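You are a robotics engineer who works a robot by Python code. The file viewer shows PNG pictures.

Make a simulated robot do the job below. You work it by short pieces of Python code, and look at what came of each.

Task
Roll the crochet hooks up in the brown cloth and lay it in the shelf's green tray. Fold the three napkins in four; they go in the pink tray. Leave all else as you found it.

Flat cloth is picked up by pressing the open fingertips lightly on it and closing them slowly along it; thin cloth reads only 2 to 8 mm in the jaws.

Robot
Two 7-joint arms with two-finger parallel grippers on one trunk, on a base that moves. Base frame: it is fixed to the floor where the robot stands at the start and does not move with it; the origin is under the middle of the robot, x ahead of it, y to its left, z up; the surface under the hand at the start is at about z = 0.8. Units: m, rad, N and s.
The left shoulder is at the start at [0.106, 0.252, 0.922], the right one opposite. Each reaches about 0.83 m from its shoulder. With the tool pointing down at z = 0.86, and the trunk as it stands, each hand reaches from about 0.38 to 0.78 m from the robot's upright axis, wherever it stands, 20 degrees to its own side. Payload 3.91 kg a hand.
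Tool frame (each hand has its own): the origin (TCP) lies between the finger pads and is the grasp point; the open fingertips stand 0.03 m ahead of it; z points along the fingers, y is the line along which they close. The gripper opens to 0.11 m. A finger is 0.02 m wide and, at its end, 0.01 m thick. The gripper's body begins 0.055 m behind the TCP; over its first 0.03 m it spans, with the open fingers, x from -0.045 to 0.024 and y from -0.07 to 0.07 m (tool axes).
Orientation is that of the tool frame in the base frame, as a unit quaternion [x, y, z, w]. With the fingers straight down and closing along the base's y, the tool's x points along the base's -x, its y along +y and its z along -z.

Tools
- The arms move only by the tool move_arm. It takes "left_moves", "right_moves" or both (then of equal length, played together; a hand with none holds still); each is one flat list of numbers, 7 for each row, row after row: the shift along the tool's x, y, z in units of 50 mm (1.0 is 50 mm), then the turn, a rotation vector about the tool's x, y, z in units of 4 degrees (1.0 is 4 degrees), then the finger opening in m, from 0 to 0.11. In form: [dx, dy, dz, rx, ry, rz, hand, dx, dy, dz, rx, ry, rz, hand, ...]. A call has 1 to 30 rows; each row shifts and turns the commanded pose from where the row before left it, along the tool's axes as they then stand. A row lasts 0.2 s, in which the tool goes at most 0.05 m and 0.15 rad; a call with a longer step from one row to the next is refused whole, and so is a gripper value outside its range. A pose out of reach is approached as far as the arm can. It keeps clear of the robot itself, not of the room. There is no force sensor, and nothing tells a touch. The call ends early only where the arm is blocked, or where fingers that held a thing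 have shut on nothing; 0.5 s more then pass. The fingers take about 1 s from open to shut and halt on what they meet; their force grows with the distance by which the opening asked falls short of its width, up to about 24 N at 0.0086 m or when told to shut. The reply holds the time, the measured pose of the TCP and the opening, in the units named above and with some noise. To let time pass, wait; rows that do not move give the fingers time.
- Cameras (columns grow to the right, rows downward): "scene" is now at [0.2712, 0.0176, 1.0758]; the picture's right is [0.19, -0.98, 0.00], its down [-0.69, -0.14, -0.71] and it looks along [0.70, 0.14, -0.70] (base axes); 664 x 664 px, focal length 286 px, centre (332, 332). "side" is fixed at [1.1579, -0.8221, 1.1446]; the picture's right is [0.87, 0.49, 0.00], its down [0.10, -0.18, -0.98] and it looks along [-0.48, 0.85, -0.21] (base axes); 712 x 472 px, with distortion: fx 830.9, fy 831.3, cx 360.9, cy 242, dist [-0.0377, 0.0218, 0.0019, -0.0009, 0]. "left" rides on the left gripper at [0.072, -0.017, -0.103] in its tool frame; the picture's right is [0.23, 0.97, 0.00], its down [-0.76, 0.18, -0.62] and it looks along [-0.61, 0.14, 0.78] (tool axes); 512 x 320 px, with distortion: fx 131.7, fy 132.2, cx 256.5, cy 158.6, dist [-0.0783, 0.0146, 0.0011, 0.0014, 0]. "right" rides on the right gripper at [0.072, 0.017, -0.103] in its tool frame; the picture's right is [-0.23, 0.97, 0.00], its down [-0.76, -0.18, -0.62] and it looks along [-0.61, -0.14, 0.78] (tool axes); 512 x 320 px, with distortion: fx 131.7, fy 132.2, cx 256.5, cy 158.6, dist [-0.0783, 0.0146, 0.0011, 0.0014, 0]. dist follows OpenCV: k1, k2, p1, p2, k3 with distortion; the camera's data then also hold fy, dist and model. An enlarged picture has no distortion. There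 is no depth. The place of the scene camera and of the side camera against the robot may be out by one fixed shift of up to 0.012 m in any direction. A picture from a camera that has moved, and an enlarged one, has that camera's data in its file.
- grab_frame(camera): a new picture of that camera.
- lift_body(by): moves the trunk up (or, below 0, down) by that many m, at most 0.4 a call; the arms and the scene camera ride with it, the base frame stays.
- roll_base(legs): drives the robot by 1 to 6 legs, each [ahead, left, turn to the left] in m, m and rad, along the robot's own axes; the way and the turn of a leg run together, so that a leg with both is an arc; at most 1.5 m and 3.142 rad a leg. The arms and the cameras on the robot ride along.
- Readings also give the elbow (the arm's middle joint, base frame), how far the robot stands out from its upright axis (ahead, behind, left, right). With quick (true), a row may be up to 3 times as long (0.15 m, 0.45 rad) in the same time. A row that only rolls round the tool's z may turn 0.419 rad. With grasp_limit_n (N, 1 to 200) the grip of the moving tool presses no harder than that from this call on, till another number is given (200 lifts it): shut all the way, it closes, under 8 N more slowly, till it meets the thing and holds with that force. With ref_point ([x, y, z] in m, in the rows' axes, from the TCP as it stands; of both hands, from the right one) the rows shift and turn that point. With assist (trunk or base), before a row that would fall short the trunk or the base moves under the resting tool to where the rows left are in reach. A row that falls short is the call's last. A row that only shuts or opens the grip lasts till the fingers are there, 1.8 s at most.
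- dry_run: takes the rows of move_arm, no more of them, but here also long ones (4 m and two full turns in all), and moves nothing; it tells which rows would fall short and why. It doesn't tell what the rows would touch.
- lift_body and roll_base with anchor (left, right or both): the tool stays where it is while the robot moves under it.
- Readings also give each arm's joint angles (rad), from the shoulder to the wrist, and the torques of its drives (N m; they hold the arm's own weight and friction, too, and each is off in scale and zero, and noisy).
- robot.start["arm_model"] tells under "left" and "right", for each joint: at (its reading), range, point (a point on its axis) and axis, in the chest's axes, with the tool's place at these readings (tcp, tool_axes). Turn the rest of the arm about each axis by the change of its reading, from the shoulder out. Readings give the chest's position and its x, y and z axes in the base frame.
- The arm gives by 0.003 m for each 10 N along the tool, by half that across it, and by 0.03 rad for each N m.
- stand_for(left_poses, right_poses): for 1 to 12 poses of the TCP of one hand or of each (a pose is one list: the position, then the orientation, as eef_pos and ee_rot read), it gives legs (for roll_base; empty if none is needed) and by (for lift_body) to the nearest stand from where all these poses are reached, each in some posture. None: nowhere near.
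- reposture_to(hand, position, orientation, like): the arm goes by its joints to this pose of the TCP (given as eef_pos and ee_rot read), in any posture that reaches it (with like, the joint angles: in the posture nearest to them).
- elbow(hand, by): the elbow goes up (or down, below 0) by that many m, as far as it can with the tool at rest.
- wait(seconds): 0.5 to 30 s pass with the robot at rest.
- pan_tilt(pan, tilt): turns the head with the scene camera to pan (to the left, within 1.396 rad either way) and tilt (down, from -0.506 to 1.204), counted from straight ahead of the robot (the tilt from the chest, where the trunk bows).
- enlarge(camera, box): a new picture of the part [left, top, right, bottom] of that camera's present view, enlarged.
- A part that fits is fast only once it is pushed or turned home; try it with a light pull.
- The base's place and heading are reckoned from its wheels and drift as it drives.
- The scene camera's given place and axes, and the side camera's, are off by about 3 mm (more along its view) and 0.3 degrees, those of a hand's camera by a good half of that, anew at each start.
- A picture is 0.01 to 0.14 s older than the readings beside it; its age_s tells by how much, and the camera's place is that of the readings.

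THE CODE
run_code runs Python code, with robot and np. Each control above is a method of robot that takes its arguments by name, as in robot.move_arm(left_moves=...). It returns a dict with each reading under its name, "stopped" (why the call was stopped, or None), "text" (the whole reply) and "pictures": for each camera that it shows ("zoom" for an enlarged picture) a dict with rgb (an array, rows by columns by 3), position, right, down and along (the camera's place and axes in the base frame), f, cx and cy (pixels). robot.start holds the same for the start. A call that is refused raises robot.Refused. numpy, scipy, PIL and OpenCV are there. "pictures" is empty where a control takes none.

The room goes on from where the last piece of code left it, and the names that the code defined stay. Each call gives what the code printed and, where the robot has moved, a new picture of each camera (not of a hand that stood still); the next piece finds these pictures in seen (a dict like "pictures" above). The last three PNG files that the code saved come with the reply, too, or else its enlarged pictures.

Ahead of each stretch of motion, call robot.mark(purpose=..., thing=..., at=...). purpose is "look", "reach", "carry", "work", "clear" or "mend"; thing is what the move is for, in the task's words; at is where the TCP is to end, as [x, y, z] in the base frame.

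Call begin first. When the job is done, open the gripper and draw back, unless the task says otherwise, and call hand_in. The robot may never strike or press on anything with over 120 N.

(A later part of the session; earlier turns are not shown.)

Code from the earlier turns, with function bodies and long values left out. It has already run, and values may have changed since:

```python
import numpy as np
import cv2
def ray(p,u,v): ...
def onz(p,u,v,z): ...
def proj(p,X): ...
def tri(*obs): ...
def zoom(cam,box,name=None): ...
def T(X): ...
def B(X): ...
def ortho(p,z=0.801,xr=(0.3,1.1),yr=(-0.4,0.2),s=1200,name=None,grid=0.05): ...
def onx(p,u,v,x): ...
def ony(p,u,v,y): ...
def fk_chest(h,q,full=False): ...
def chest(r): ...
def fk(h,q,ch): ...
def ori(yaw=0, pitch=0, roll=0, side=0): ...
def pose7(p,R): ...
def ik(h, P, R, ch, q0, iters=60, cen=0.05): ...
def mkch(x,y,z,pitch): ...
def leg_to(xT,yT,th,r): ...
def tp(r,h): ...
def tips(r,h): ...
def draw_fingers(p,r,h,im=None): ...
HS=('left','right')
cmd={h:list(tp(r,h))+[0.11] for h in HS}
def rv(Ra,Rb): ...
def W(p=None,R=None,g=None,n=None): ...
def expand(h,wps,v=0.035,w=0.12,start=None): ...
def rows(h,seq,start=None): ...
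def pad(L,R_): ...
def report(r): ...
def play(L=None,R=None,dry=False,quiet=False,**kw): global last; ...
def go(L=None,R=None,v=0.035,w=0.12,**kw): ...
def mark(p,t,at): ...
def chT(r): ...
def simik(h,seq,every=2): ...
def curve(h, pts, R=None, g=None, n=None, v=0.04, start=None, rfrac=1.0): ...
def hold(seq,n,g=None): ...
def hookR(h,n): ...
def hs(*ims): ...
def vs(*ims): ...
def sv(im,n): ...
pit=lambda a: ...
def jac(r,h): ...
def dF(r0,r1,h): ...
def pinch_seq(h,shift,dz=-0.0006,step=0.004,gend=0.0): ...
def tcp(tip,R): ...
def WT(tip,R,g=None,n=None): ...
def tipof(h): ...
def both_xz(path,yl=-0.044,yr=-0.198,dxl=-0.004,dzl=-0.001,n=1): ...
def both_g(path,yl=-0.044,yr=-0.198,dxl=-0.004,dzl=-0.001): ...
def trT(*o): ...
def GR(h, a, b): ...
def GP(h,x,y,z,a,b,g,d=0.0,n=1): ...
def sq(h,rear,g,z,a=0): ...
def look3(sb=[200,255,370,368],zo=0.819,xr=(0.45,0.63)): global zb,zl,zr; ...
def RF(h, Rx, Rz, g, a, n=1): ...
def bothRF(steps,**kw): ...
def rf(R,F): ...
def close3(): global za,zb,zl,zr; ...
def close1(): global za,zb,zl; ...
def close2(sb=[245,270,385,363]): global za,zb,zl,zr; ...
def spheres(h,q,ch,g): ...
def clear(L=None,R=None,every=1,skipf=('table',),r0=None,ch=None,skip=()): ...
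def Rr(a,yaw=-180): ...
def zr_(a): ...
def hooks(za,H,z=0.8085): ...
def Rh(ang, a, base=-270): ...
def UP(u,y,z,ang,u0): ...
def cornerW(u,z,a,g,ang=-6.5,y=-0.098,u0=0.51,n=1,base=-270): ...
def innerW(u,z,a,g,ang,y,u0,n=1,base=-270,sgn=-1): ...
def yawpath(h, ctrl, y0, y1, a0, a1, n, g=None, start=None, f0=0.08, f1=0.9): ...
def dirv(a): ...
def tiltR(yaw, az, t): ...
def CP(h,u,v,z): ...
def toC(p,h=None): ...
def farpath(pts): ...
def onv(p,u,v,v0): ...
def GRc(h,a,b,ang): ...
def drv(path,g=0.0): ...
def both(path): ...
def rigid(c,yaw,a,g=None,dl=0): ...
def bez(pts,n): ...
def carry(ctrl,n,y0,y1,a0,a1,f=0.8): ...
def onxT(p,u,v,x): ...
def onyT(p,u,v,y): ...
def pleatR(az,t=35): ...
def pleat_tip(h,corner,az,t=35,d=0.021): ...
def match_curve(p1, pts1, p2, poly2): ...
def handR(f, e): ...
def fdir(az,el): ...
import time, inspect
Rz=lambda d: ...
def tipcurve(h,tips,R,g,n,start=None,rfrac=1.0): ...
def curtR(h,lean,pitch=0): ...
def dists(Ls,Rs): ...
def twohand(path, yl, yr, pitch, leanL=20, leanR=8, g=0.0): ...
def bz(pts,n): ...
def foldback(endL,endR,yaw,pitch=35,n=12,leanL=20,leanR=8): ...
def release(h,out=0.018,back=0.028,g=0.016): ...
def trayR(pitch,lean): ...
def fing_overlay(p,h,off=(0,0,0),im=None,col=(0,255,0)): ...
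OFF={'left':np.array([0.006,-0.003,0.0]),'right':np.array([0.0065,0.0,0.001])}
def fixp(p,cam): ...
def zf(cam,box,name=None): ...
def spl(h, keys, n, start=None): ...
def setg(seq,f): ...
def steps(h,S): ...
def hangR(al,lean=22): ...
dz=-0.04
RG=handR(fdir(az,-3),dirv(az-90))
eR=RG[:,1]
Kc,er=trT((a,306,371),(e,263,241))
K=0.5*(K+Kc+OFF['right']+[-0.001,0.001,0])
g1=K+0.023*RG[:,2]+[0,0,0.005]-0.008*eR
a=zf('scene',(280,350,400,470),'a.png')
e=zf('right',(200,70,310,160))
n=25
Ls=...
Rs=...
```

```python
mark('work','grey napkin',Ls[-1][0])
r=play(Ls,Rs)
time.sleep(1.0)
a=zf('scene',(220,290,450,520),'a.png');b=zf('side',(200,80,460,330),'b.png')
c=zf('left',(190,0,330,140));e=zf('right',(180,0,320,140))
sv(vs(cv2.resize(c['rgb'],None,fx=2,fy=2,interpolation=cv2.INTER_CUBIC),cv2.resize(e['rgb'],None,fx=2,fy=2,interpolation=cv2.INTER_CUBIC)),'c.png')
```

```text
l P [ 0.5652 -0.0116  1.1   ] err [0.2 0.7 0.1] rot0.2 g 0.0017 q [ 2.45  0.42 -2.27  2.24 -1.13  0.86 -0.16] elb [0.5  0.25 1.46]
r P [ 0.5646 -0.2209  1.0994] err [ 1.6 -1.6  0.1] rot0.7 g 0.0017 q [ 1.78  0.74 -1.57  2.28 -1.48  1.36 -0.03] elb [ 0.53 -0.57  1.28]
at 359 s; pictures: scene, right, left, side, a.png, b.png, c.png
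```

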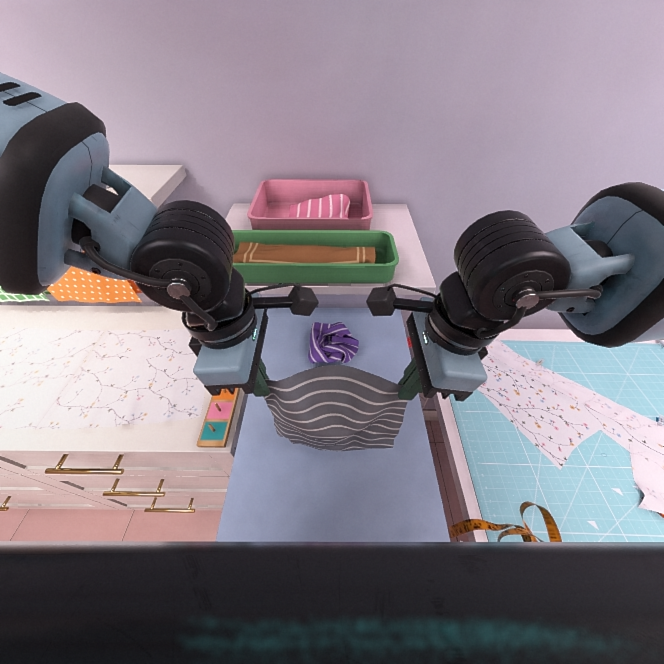

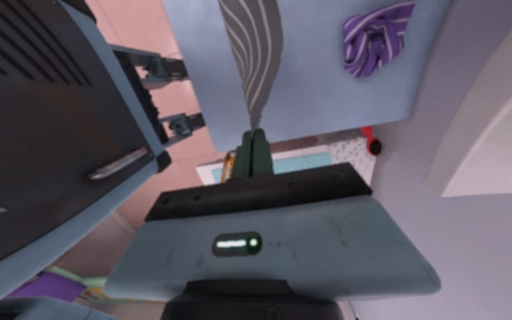

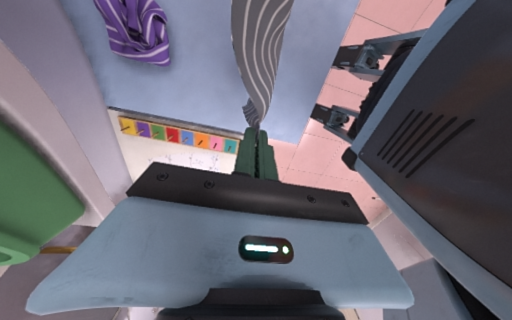

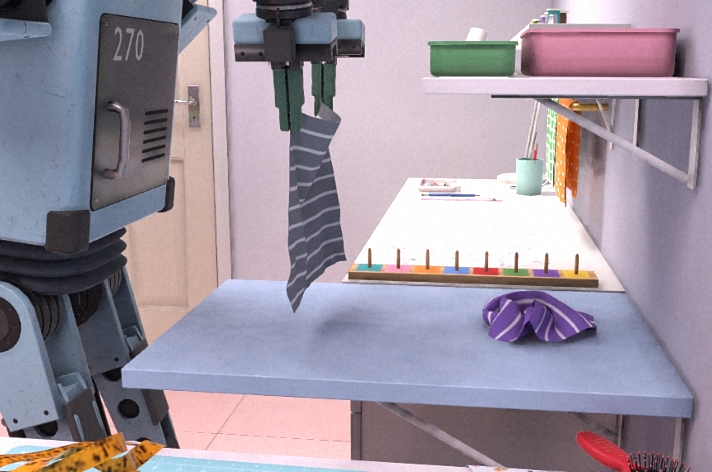

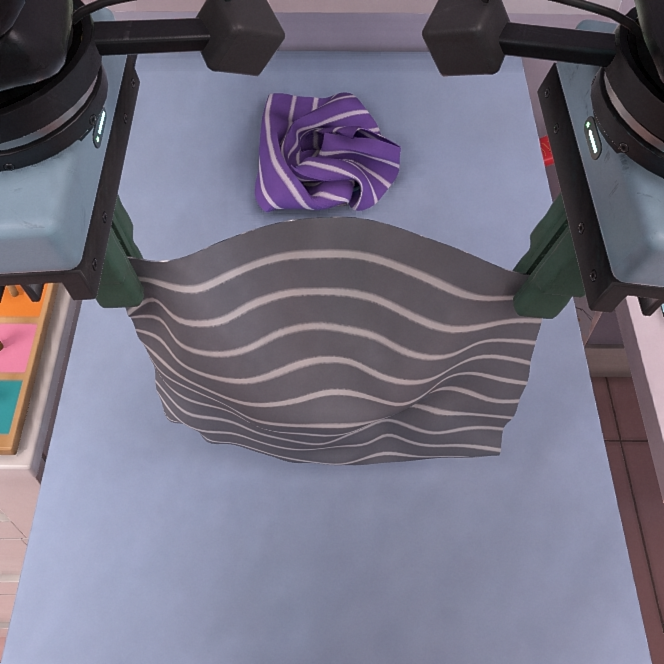

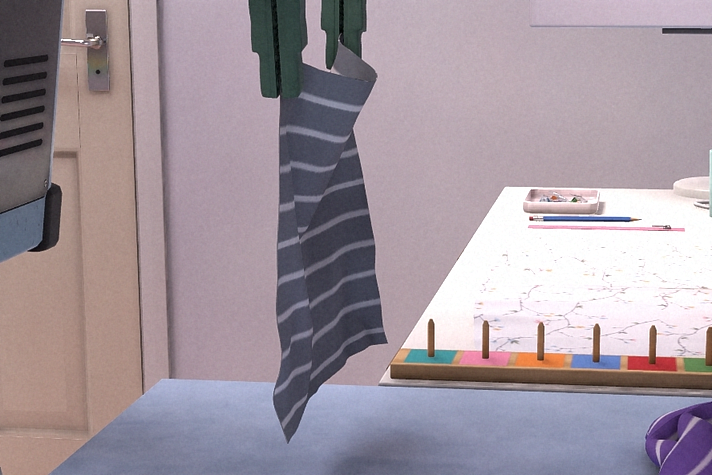

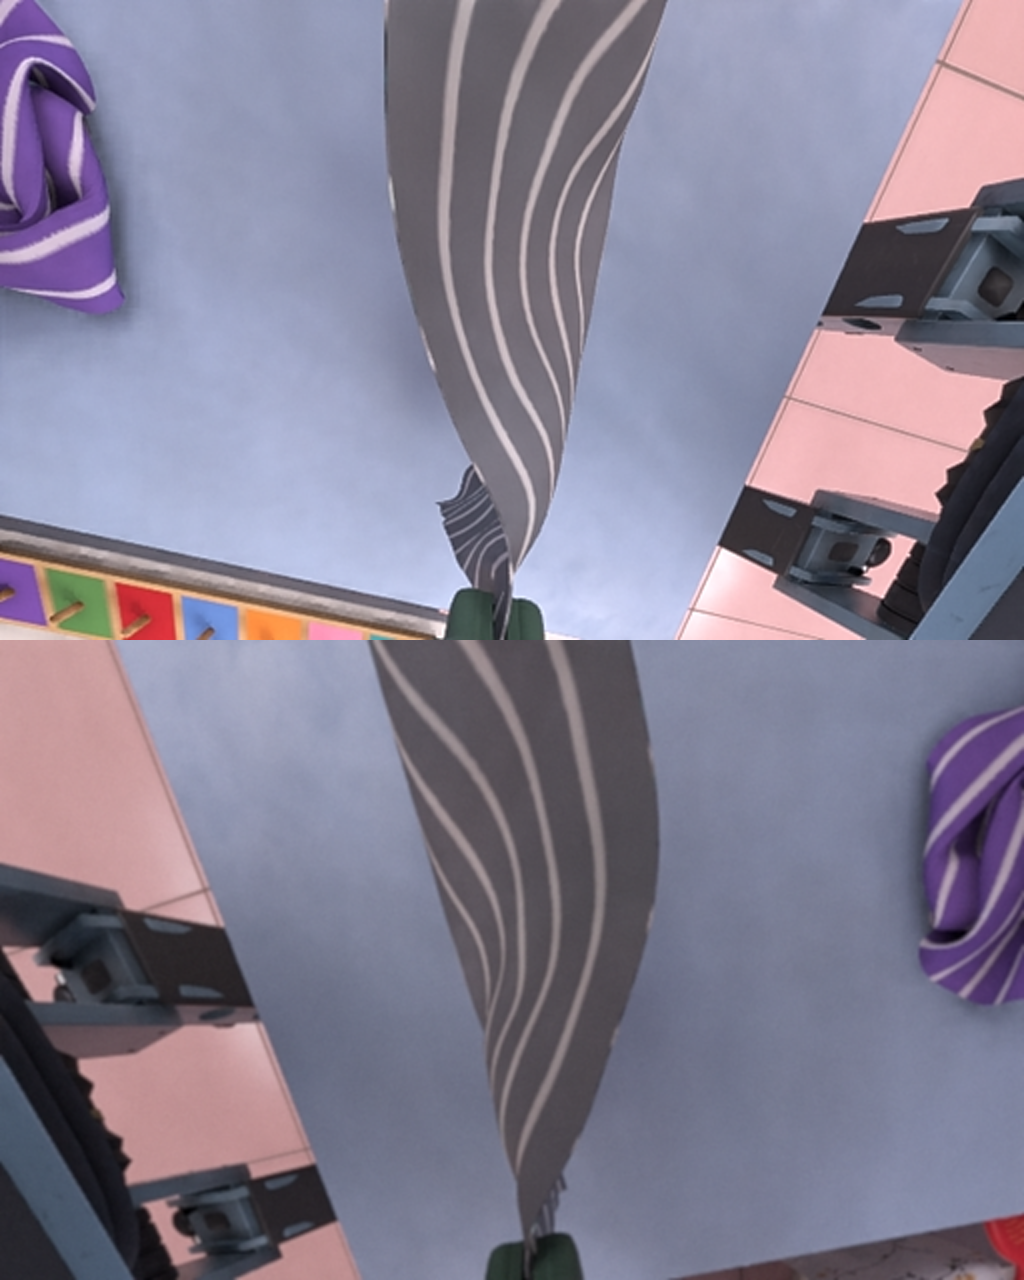

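```python
h1=match_curve(a,[(140,259),(165,261),(200,250),(240,233),(290,220)],c,np.array([(505,620),(511,580),(505,540),(470,470),(432,372),(400,240),(387,130),(385,0)])/2)
h2=match_curve(a,[(330,217),(380,222),(430,240),(470,257),(510,270)],e,np.array([(530,610),(540,585),(560,540),(613,410),(652,280),(658,180),(650,110),(632,0)])/2)
H=np.vstack([h1,h2]);print('slack',np.linalg.norm(np.diff(H,axis=0),axis=1).sum()-np.linalg.norm(H[0]-H[-1]))
print('bottom',trT((a,500,456),(b,288,444)),trT((c,219,251),(b,386,343)))
print('edges',onxT(a,128,313,0.559),onxT(a,541,320,0.558),tipof('left'),tipof('right'))
```

```text
(140, 259) [252. 310.] [ 0.561  -0.0254  1.0968] [0.0001, 0.0001]
(165, 261) [255. 284.] [ 0.5623 -0.0361  1.0931] [0.0002, 0.0002]
(200, 250) [238. 241.] [ 0.5731 -0.0509  1.0858] [0.0001, 0.0001]
(240, 233) [215. 183.] [ 0.5863 -0.0693  1.081 ] [0.0, 0.0]
(290, 220) [197.  94.] [ 0.5972 -0.0941  1.0768] [0.0, 0.0]
(330, 217) [321.  32.] [ 0.5981 -0.1148  1.0783] [0.0001, 0.0001]
(380, 222) [327. 127.] [ 0.5973 -0.1406  1.0751] [0.0001, 0.0001]
(430, 240) [307. 203.] [ 0.5854 -0.1654  1.0767] [0.0001, 0.0001]
(470, 257) [287. 254.] [ 0.5725 -0.1839  1.0814] [0.0002, 0.0002]
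(510, 270) [268. 297.] [ 0.5604 -0.2003  1.0892] [0.0, 0.0]
slack 0.02584068677096127
bottom (array([ 0.5603, -0.2338,  0.8467]), [0.0018, 0.0018]) (array([0.589 , 0.005 , 0.8596]), [0.0005, 0.0005])
edges [ 0.559  -0.0113  1.0482] [ 0.558  -0.2235  1.0445] [ 0.565 -0.015  1.07 ] [ 0.563 -0.213  1.07 ]
at 359 s; pictures: none, as the robot has not moved
```

```python
p1=bz([(0.564,1.07),(0.56,1.04)],3)
p2=bz([(0.56,1.04),(0.57,1.0),(0.66,0.935),(0.755,0.917)],13)
yl=np.r_[np.linspace(-0.015,-0.0035,4)[1:],[-0.0035]*13];yr=np.r_[np.linspace(-0.213,-0.2245,4)[1:],[-0.2245]*13]
pt=np.clip((np.array([x for x,z in p1+p2])-0.575)/0.18,0,1)*34
Ls,Rs=twohand(p1+p2,yl,yr,pt,5,12)
steps('left',Ls);clear(Ls,Rs)
sv_=[list(cmd[h]) for h in HS];cmd['left']=list(Ls[-1]);cmd['right']=list(Rs[-1])
L3,R3=foldback((0.622,-0.0035,0.820),(0.622,-0.2245,0.821),0,leanL=8,leanR=12)
for h,s_ in zip(HS,sv_): cmd[h]=s_
clear(Ls+L3,Rs+R3);play(Ls+L3,Rs+R3,dry=True)
```

```text
left max step 0.021 rot 0.064
{('left', 'shelf'): (np.float64(0.02), 10, 'body'), ('left', 'green'): (np.float64(0.038), 15, 'wrist'), ('right', 'shelf'): (np.float64(0.021), 11, 'body')} jointmargin {'left': np.float64(0.24), 'right': np.float64(0.19)}
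right row 24 unreach 0.004
right row 25 unreach 0.011
left row 26 unreach 0.003
right row 26 unreach 0.016
left row 27 unreach 0.007
right row 27 unreach 0.025
{('left', 'shelf'): (np.float64(0.02), 10, 'body'), ('left', 'green'): (np.float64(0.038), 15, 'wrist'), ('right', 'shelf'): (np.float64(0.021), 11, 'body')} jointmargin {'left': np.float64(0.0), 'right': np.float64(0.0)}
28 rows: left hand would fall short: row 28 (row 28: joint 3, 5 at its end (1 is at the shoulder); short by 0.011 m and 0.017 rad; another posture of the arm reaches the last pose; with assist the robot looks for a place from which the rows are in reach)
right hand would fall short: row 25, 26, 27 (row 25: joint 5 at its end (1 is at the shoulder); short by 0.007 m and 0.0 rad; another posture of the arm reaches the last pose; with assist the robot looks for a place from which the rows are in reach)
at 359 s; pictures: scene, side
```

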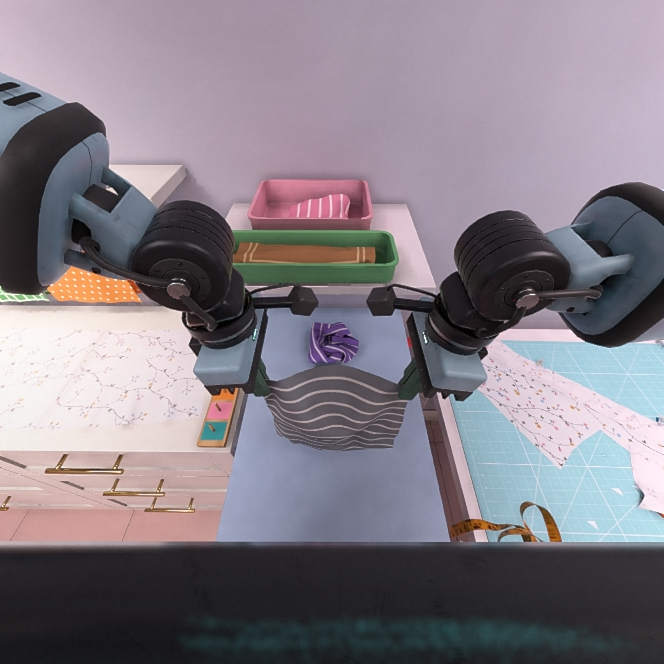

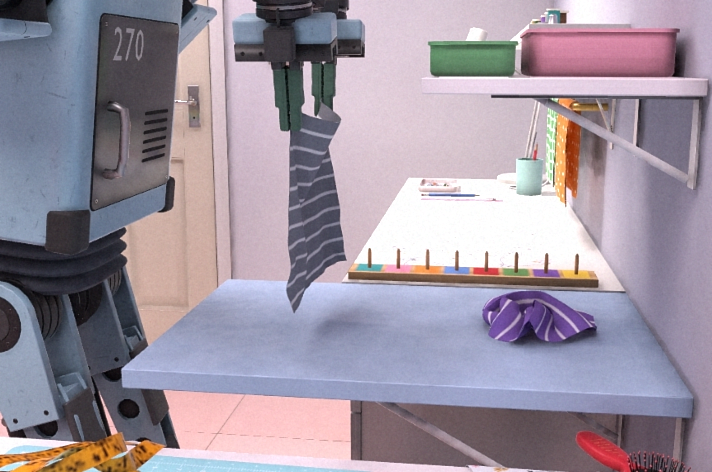

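```python
def test_fold(Ls,Rs,xe,pitch,lL,lR):
    sv_=[list(cmd[h]) for h in HS];cmd['left']=list(Ls[-1]);cmd['right']=list(Rs[-1])
    L3,R3=foldback((xe,-0.0035,0.820),(xe,-0.2245,0.821),0,pitch=pitch,leanL=lL,leanR=lR)
    for h,s_ in zip(HS,sv_): cmd[h]=s_
    print(xe,pitch,lL,lR,end=' ');play(Ls+L3,Rs+R3,dry=True)
for args in [(0.622,28,5,10),(0.622,24,5,10),(0.622,28,5,22),(0.622,28,15,0),(0.65,30,5,10),(0.622,20,5,10)]: test_fold(Ls,Rs,*args)
```

```text
0.622 28 5 10 28 rows: every row is in reach
0.622 24 5 10 28 rows: every row is in reach
0.622 28 5 22 28 rows: every row is in reach
0.622 28 15 0 28 rows: every row is in reach
0.65 30 5 10 28 rows: every row is in reach
0.622 20 5 10 28 rows: every row is in reach
at 359 s; pictures: scene, side
```

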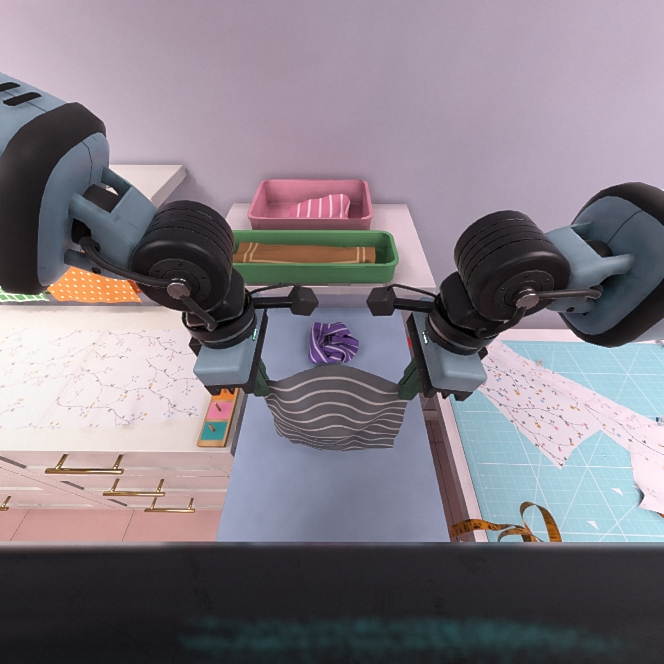

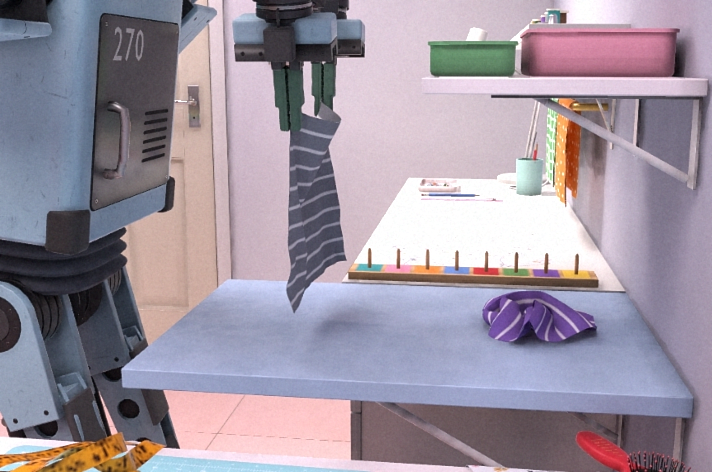

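```python
p1=bz([(0.564,1.07),(0.545,1.055),(0.545,1.036)],4)
p2=bz([(0.545,1.036),(0.60,1.0),(0.65,0.925),(0.755,0.917)],13)
yl=np.r_[np.linspace(-0.015,-0.0035,5)[1:],[-0.0035]*13];yr=np.r_[np.linspace(-0.213,-0.2245,5)[1:],[-0.2245]*13]
pt=np.clip((np.array([x for x,z in p1+p2])-0.575)/0.17,0,1)*34
Ls,Rs=twohand(p1+p2,yl,yr,pt,5,12)
clear(Ls,Rs);test_fold(Ls,Rs,0.622,28,5,10)
```

```text
{('left', 'shelf'): (np.float64(0.024), 16, 'wrist'), ('left', 'green'): (np.float64(0.038), 16, 'wrist'), ('right', 'shelf'): (np.float64(0.024), 16, 'wrist')} jointmargin {'left': np.float64(0.19), 'right': np.float64(0.14)}
0.622 28 5 10 29 rows: every row is in reach
at 359 s; pictures: scene, side
```

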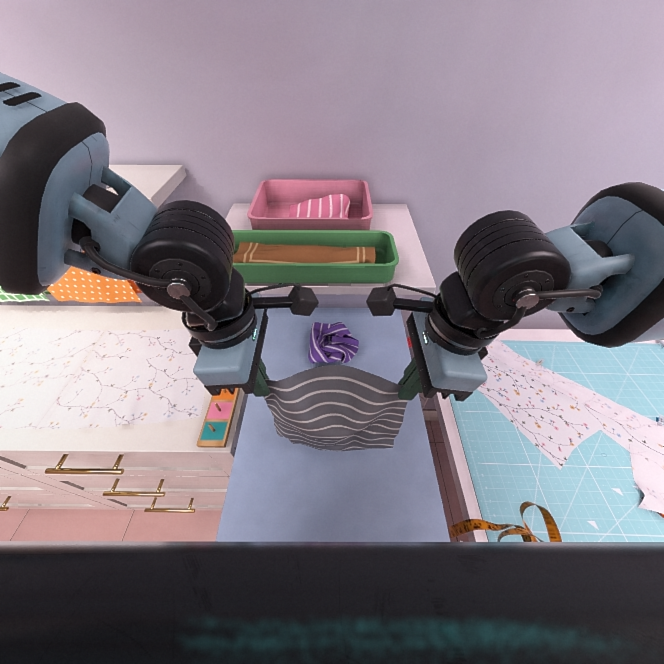

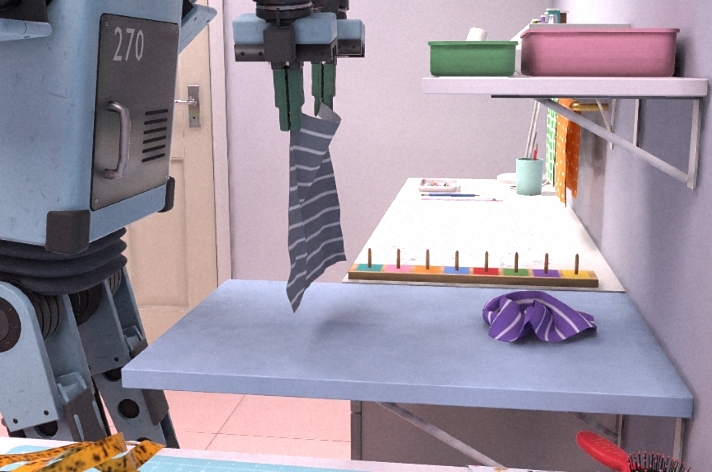

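```python
mark('work','grey napkin',Ls[-1][0])
r=play(Ls,Rs)
a=zf('scene',(235,290,435,490),'a.png');b=zf('side',(270,180,530,400),'b.png')
```

```text
l P [ 0.7395 -0.0011  0.9402] err [-0.3 -0.2 -0.6] rot0.2 g 0.0017 q [ 1.79  0.44 -2.21  1.88 -2.41  0.93  0.28] elb [0.57 0.26 1.27]
r P [ 0.7398 -0.2308  0.9429] err [ 1.7 -0.1  0.6] rot0.7 g 0.0017 q [ 1.46  0.67 -1.79  1.91 -2.48  0.98 -0.08] elb [ 0.53 -0.55  1.19]
at 363 s; pictures: scene, right, left, side, a.png, b.png
```

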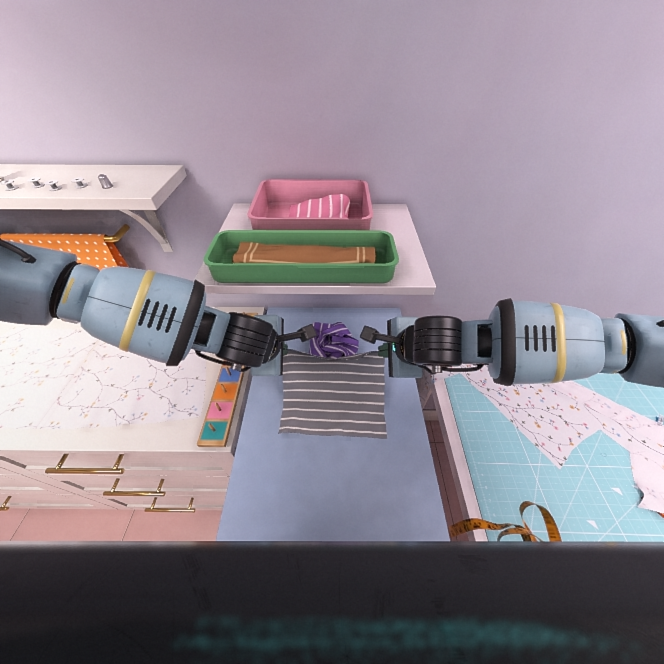

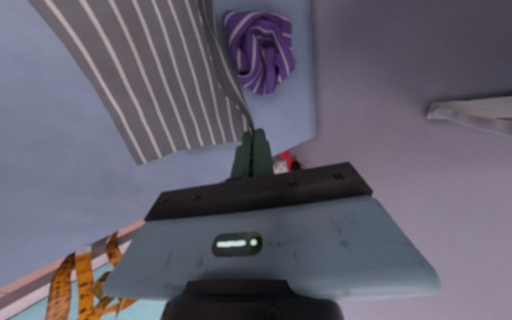

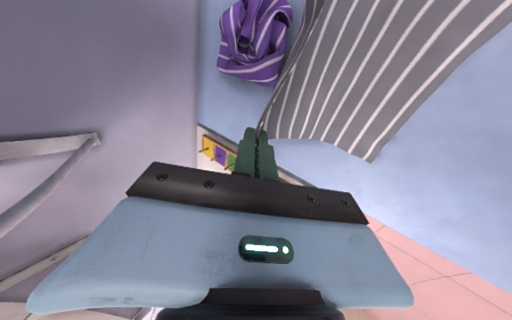

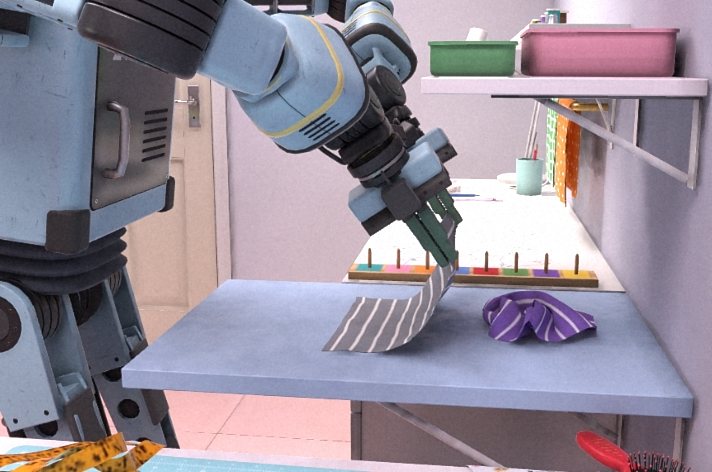

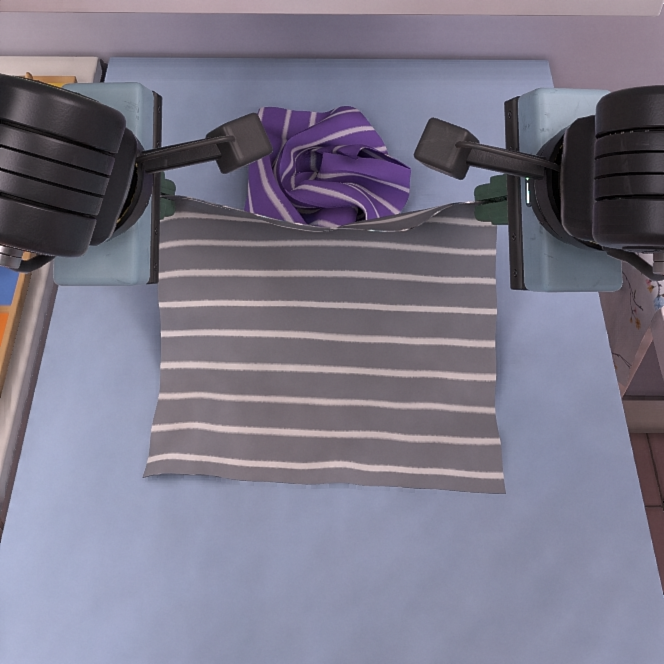

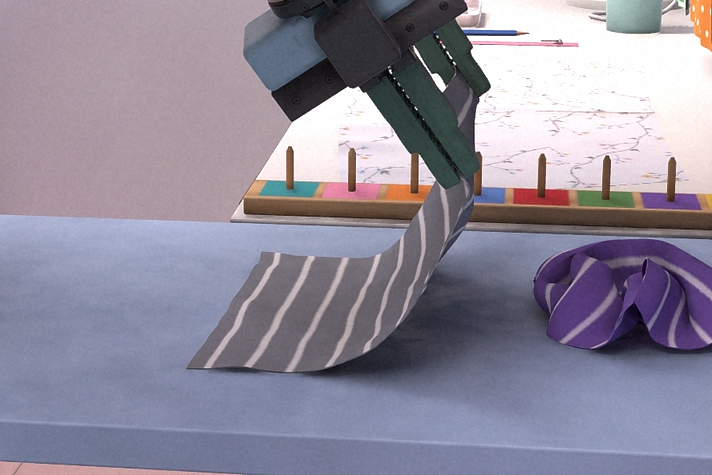

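```python
bl=trT((a,143,476),(b,261,251));br=trT((a,506,493),(b,187,368));print(bl,br);bl=bl[0];br=br[0]
print(np.linalg.norm(bl-br),T(onz(a,143,476,0.803)),T(onz(a,506,493,0.801)))
yaw=np.degrees(np.arctan2(br[0]-bl[0],bl[1]-br[1]));print(yaw)
print('side edges near hands',onxT(a,159,225,0.748),onxT(a,497,228,0.748))
c=zf('left',(215,60,325,170));e=zf('right',(195,60,305,170));sv(hs(c['rgb'],e['rgb']),'c.png')
b2=zf('side',(410,190,480,290),'b.png')
```

```text
(array([0.6041, 0.0091, 0.8032]), [0.0003, 0.0003]) (array([ 0.5951, -0.2336,  0.801 ]), [0.0009, 0.0009])
0.24291942535195335 [0.6039 0.009  0.803 ] [ 0.5943 -0.2338  0.801 ]
-2.1185961866766583
side edges near hands [0.748  0.004  0.8905] [ 0.748  -0.2338  0.8884]
at 363 s; pictures: c.png, b.png
```

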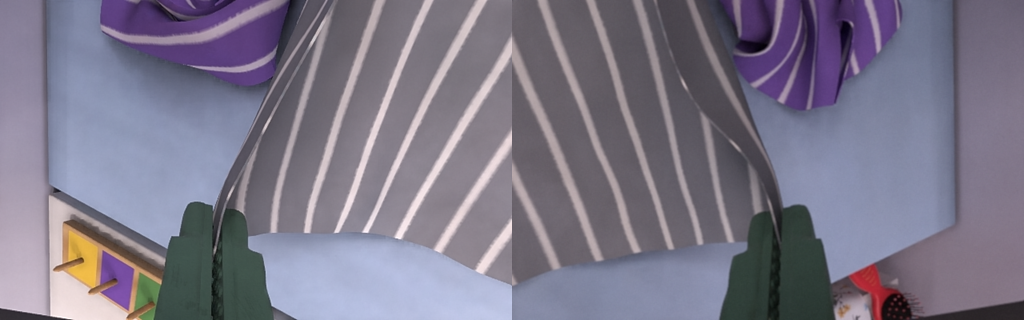

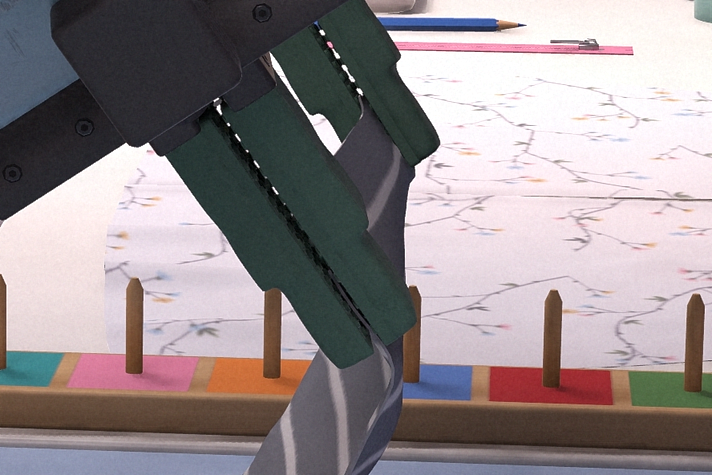

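```python
L3,R3=foldback((0.636,0.0005,0.818),(0.625,-0.2235,0.820),yaw,pitch=28,leanL=5,leanR=12)
dists(L3,R3);clear(L3,R3);play(L3,R3,dry=True)
```

```text
[0.221 0.222 0.222 0.222 0.223 0.223 0.223 0.224 0.224 0.224 0.224 0.224]
{('left', 'shelf'): (np.float64(0.031), 0, 'wrist'), ('right', 'shelf'): (np.float64(0.032), 0, 'wrist')} jointmargin {'left': np.float64(0.14), 'right': np.float64(0.06)}
12 rows: every row is in reach
at 363 s; pictures: scene, side
```

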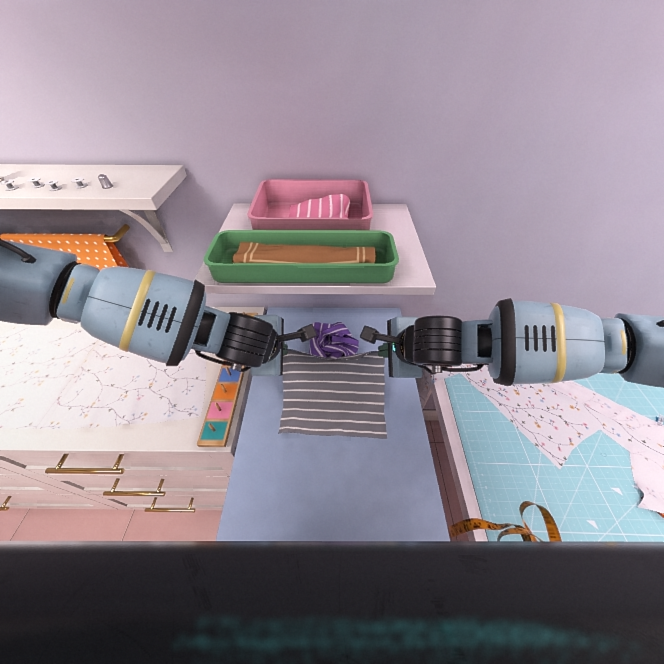

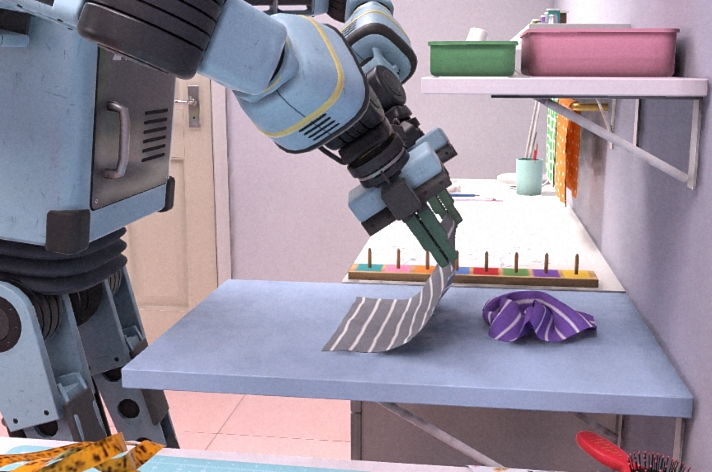

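```python
mark('work','grey napkin',L3[-1][0])
r=play(L3,R3)
a=zf('scene',(245,330,425,510),'a.png');b=zf('side',(280,220,480,400),'b.png')
```

```text
l P [0.6209 0.0036 0.8442] err [-1.2 -0.  -0.2] rot0.4 g 0.0017 q [ 1.51  0.5  -2.23  2.04 -2.7   1.07  0.42] elb [0.55 0.28 1.19]
r P [ 0.6123 -0.2306  0.8457] err [ 1.3 -1.4 -0.2] rot0.6 g 0.0017 q [ 1.22  0.69 -1.9   2.08 -2.79  1.1   0.2 ] elb [ 0.5  -0.55  1.12]
at 366 s; pictures: scene, right, left, side, a.png, b.png
```

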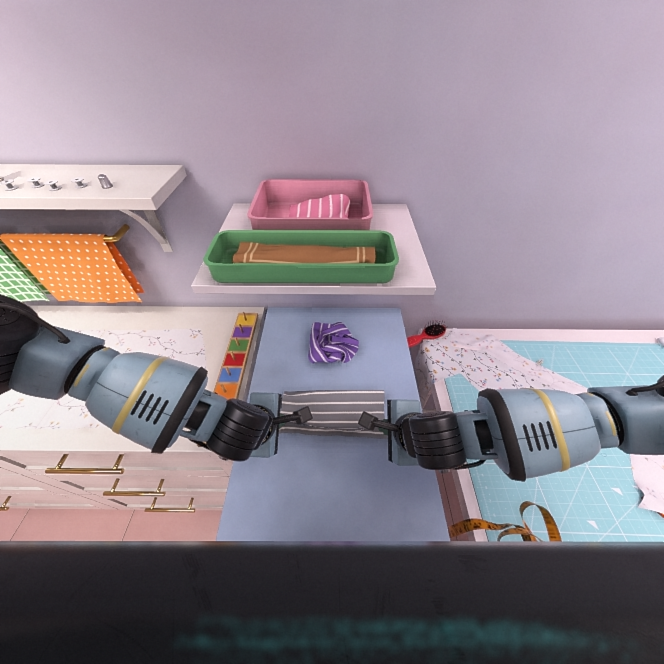

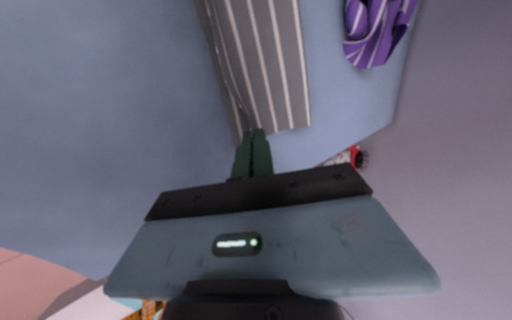

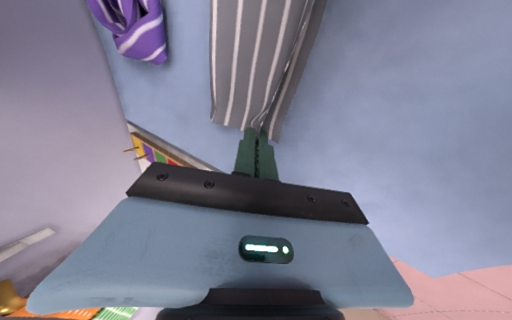

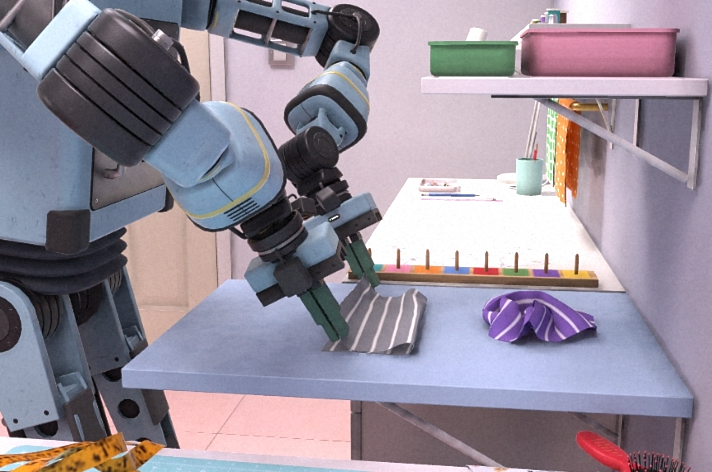

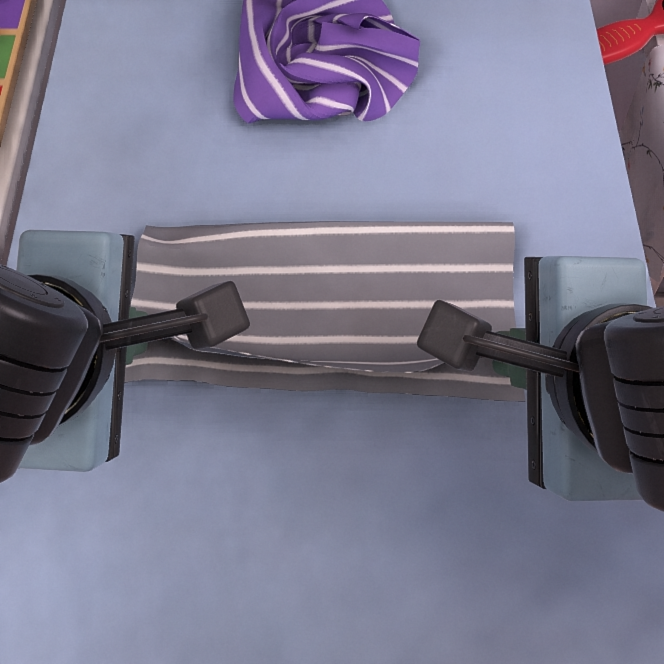

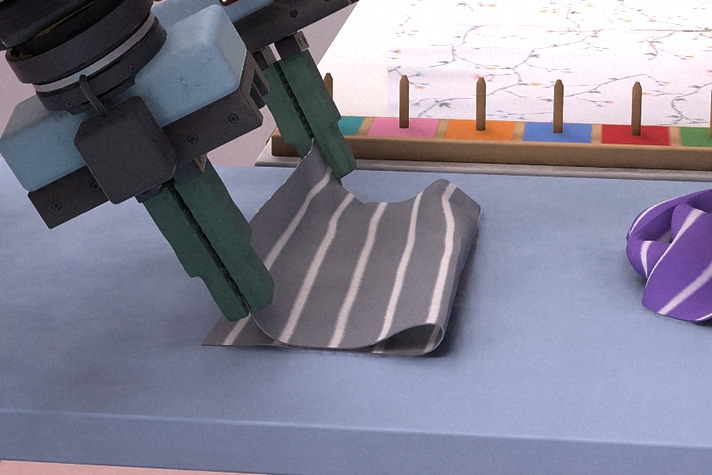

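```python
L4=release('left');R4=release('right')
RP=pleatR(-1,35)
tl=L4[-1][0]+0.03*L4[-1][1][:,2]
L4+=tipcurve('left',[tl+[0.005,0.005,0.05],(0.645,-0.11,0.92),(0.645,-0.116,0.865)],RP,0.056,14,start=L4[-1])
R4+=tipcurve('right',[(0.62,-0.27,0.89),(0.62,-0.31,0.93)],curtR('right',20,20),0.03,7,start=R4[-1])
steps('left',L4);clear(L4,R4);play(L4,R4,dry=True)
```

```text
left max step 0.015 rot 0.136
{} jointmargin {'left': np.float64(0.15), 'right': np.float64(0.07)}
20 rows: every row is in reach
at 366 s; pictures: scene, side
```

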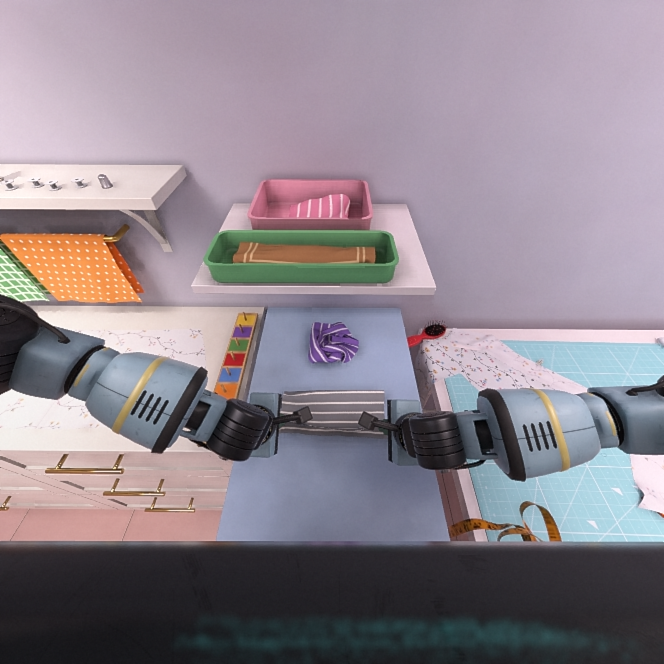

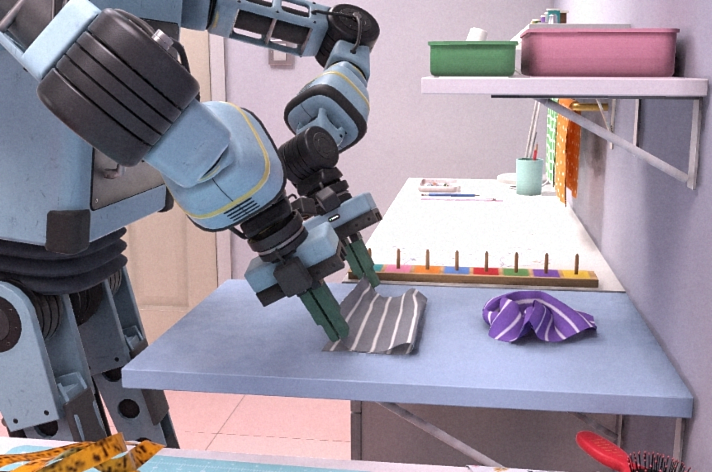

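```python
mark('clear','grey napkin',L4[-1][0])
r=play(L4,R4)
b=zf('side',(300,240,480,380),'b.png');c=zf('left',(130,40,390,240),'c.png')
```

```text
l P [ 0.6267 -0.1157  0.8895] err [-1.1  0.  -0.1] rot0.3 g 0.0557 q [ 1.18  0.24 -1.76  1.91 -2.74  1.57  1.76] elb [0.55 0.19 1.09]
r P [ 0.6125 -0.3212  0.9564] err [ 2.2 -1.  -0.1] rot0.7 g 0.03 q [ 1.55  1.12 -1.91  2.29 -2.19  0.84 -0.28] elb [ 0.43 -0.65  1.23]
at 370 s; pictures: scene, right, left, side, b.png, c.png
```

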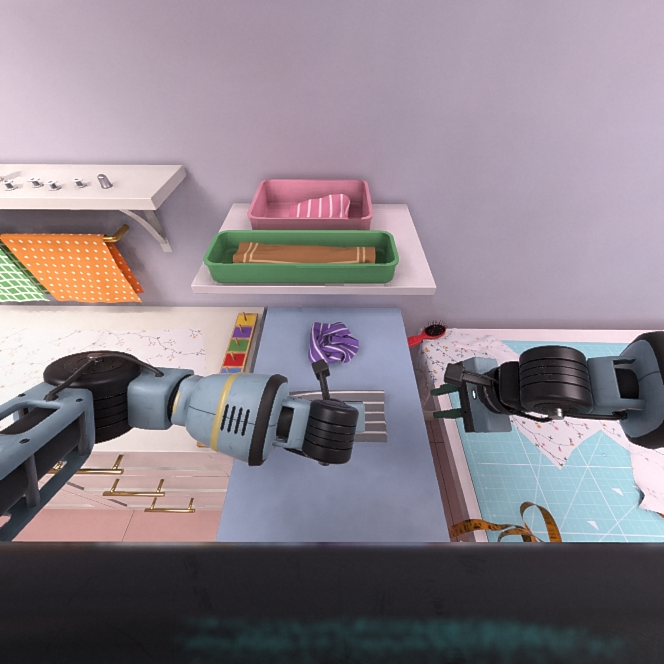

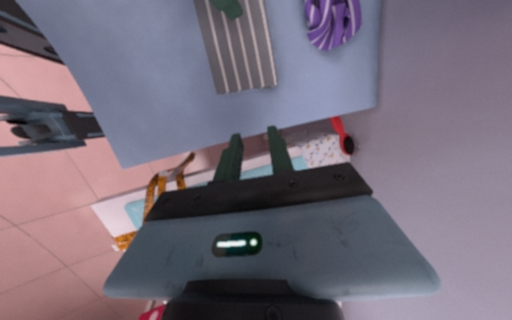

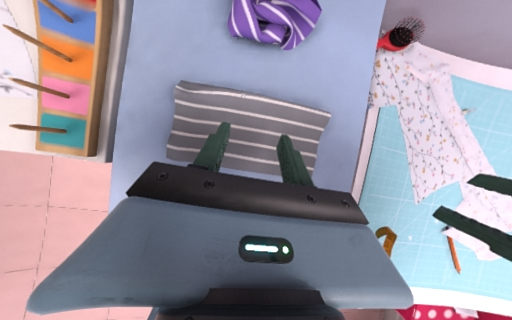

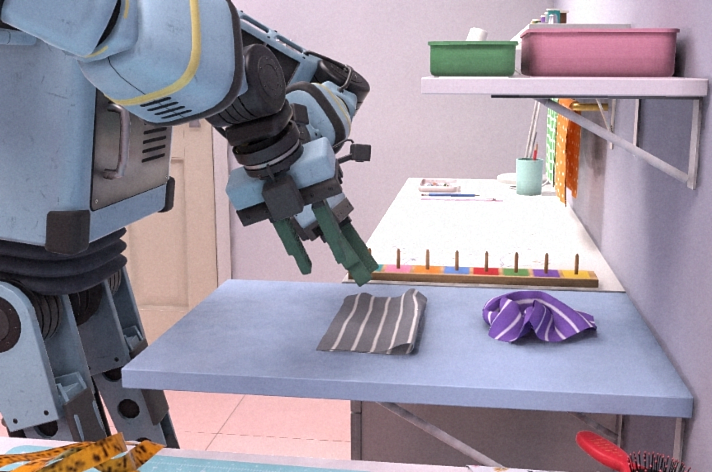

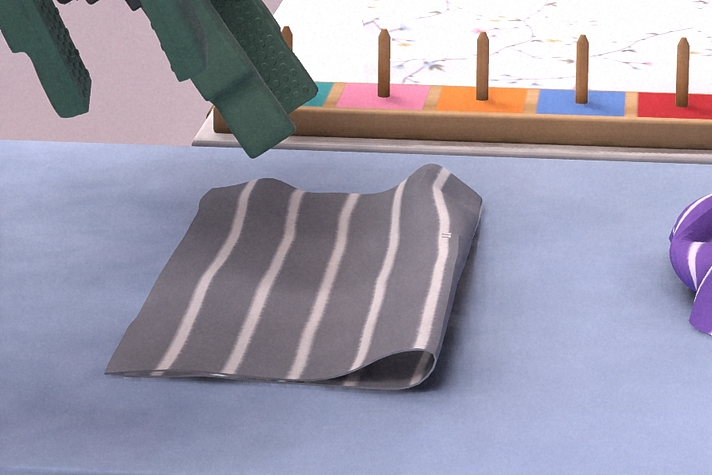

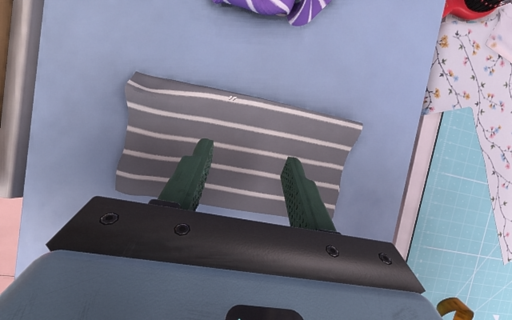

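```python
K=np.array([trT((c,136,71),(b,482,200))[0],trT((c,364,124),(b,436,360))[0],T(onz(c,335,218,0.802)),trT((c,115,191),(b,201,200))[0]]);print(np.round(K,4),K.mean(0))
print(onyT(b,105,374,-0.234))
im=ortho(c,0.805,(0.56,0.76),(-0.27,0.03),3000,'a.png',0.02)
```

```text
[[ 0.7115  0.0093  0.803 ]
 [ 0.7086 -0.2398  0.8141]
 [ 0.5946 -0.235   0.802 ]
 [ 0.5859  0.017   0.7962]] [ 0.6502 -0.1121  0.8038]
[ 0.5888 -0.234   0.8015]
at 370 s; pictures: a.png
```

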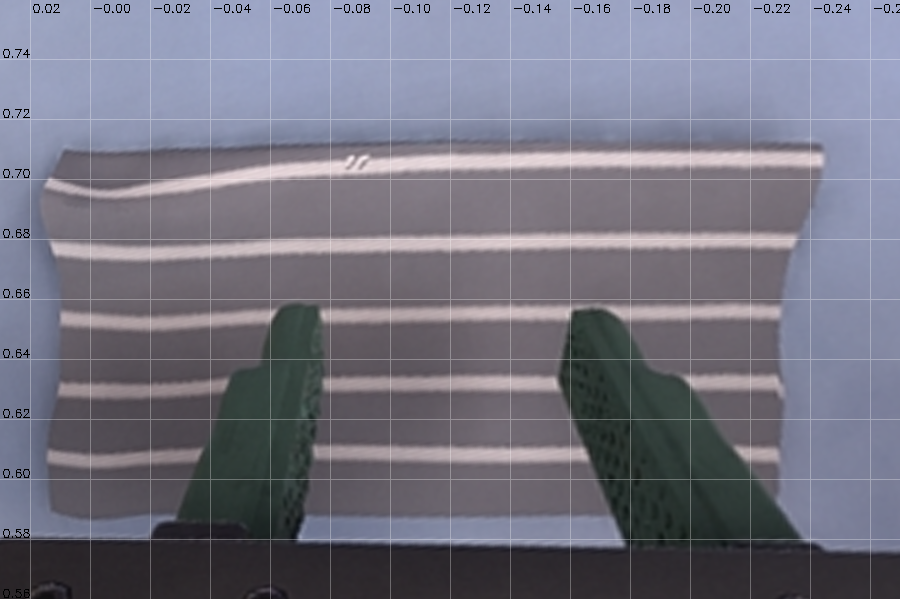

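```python
RP=pleatR(0,35)
tp0=pleat_tip('left',np.array([0.6635+0.001,-0.1138]),0,35,0.0);tp0[2]+=0.0003;print(tp0)
Ls=tipcurve('left',[tp0+[0,0,0.03],tp0+[0,0,0.004]],RP,0.056,4)
Ls+=[(tcp(tp0,RP),RP,0.056)]
clear(Ls,None)
mark('reach','grey napkin',Ls[-1][0])
save=list(cmd['left']);cmd['left']=list(Ls[-1]);ps_=pinch_seq('left',[0,0,0],dz=-0.0004,step=0.005);cmd['left']=save
r=play(Ls+ps_,None)
b=zf('side',(300,240,480,380),'b.png');c=zf('left',(130,20,390,220),'c.png')
```

```text
[ 0.6722 -0.1138  0.8055]
{} jointmargin {'left': np.float64(0.22)}
l P [ 0.6542 -0.1147  0.832 ] err [-0.8 -0.9  2.3] rot0.4 g 0.0101 q [ 1.17  0.2  -1.85  1.7  -2.78  1.39  1.8 ] elb [0.54 0.18 1.09]
r P [ 0.6124 -0.3213  0.9567] err [ 2.  -1.   0.2] rot0.6 g 0.03 q [ 1.55  1.12 -1.91  2.29 -2.19  0.84 -0.28] elb [ 0.43 -0.65  1.23]
at 375 s; pictures: scene, left, side, b.png, c.png
```

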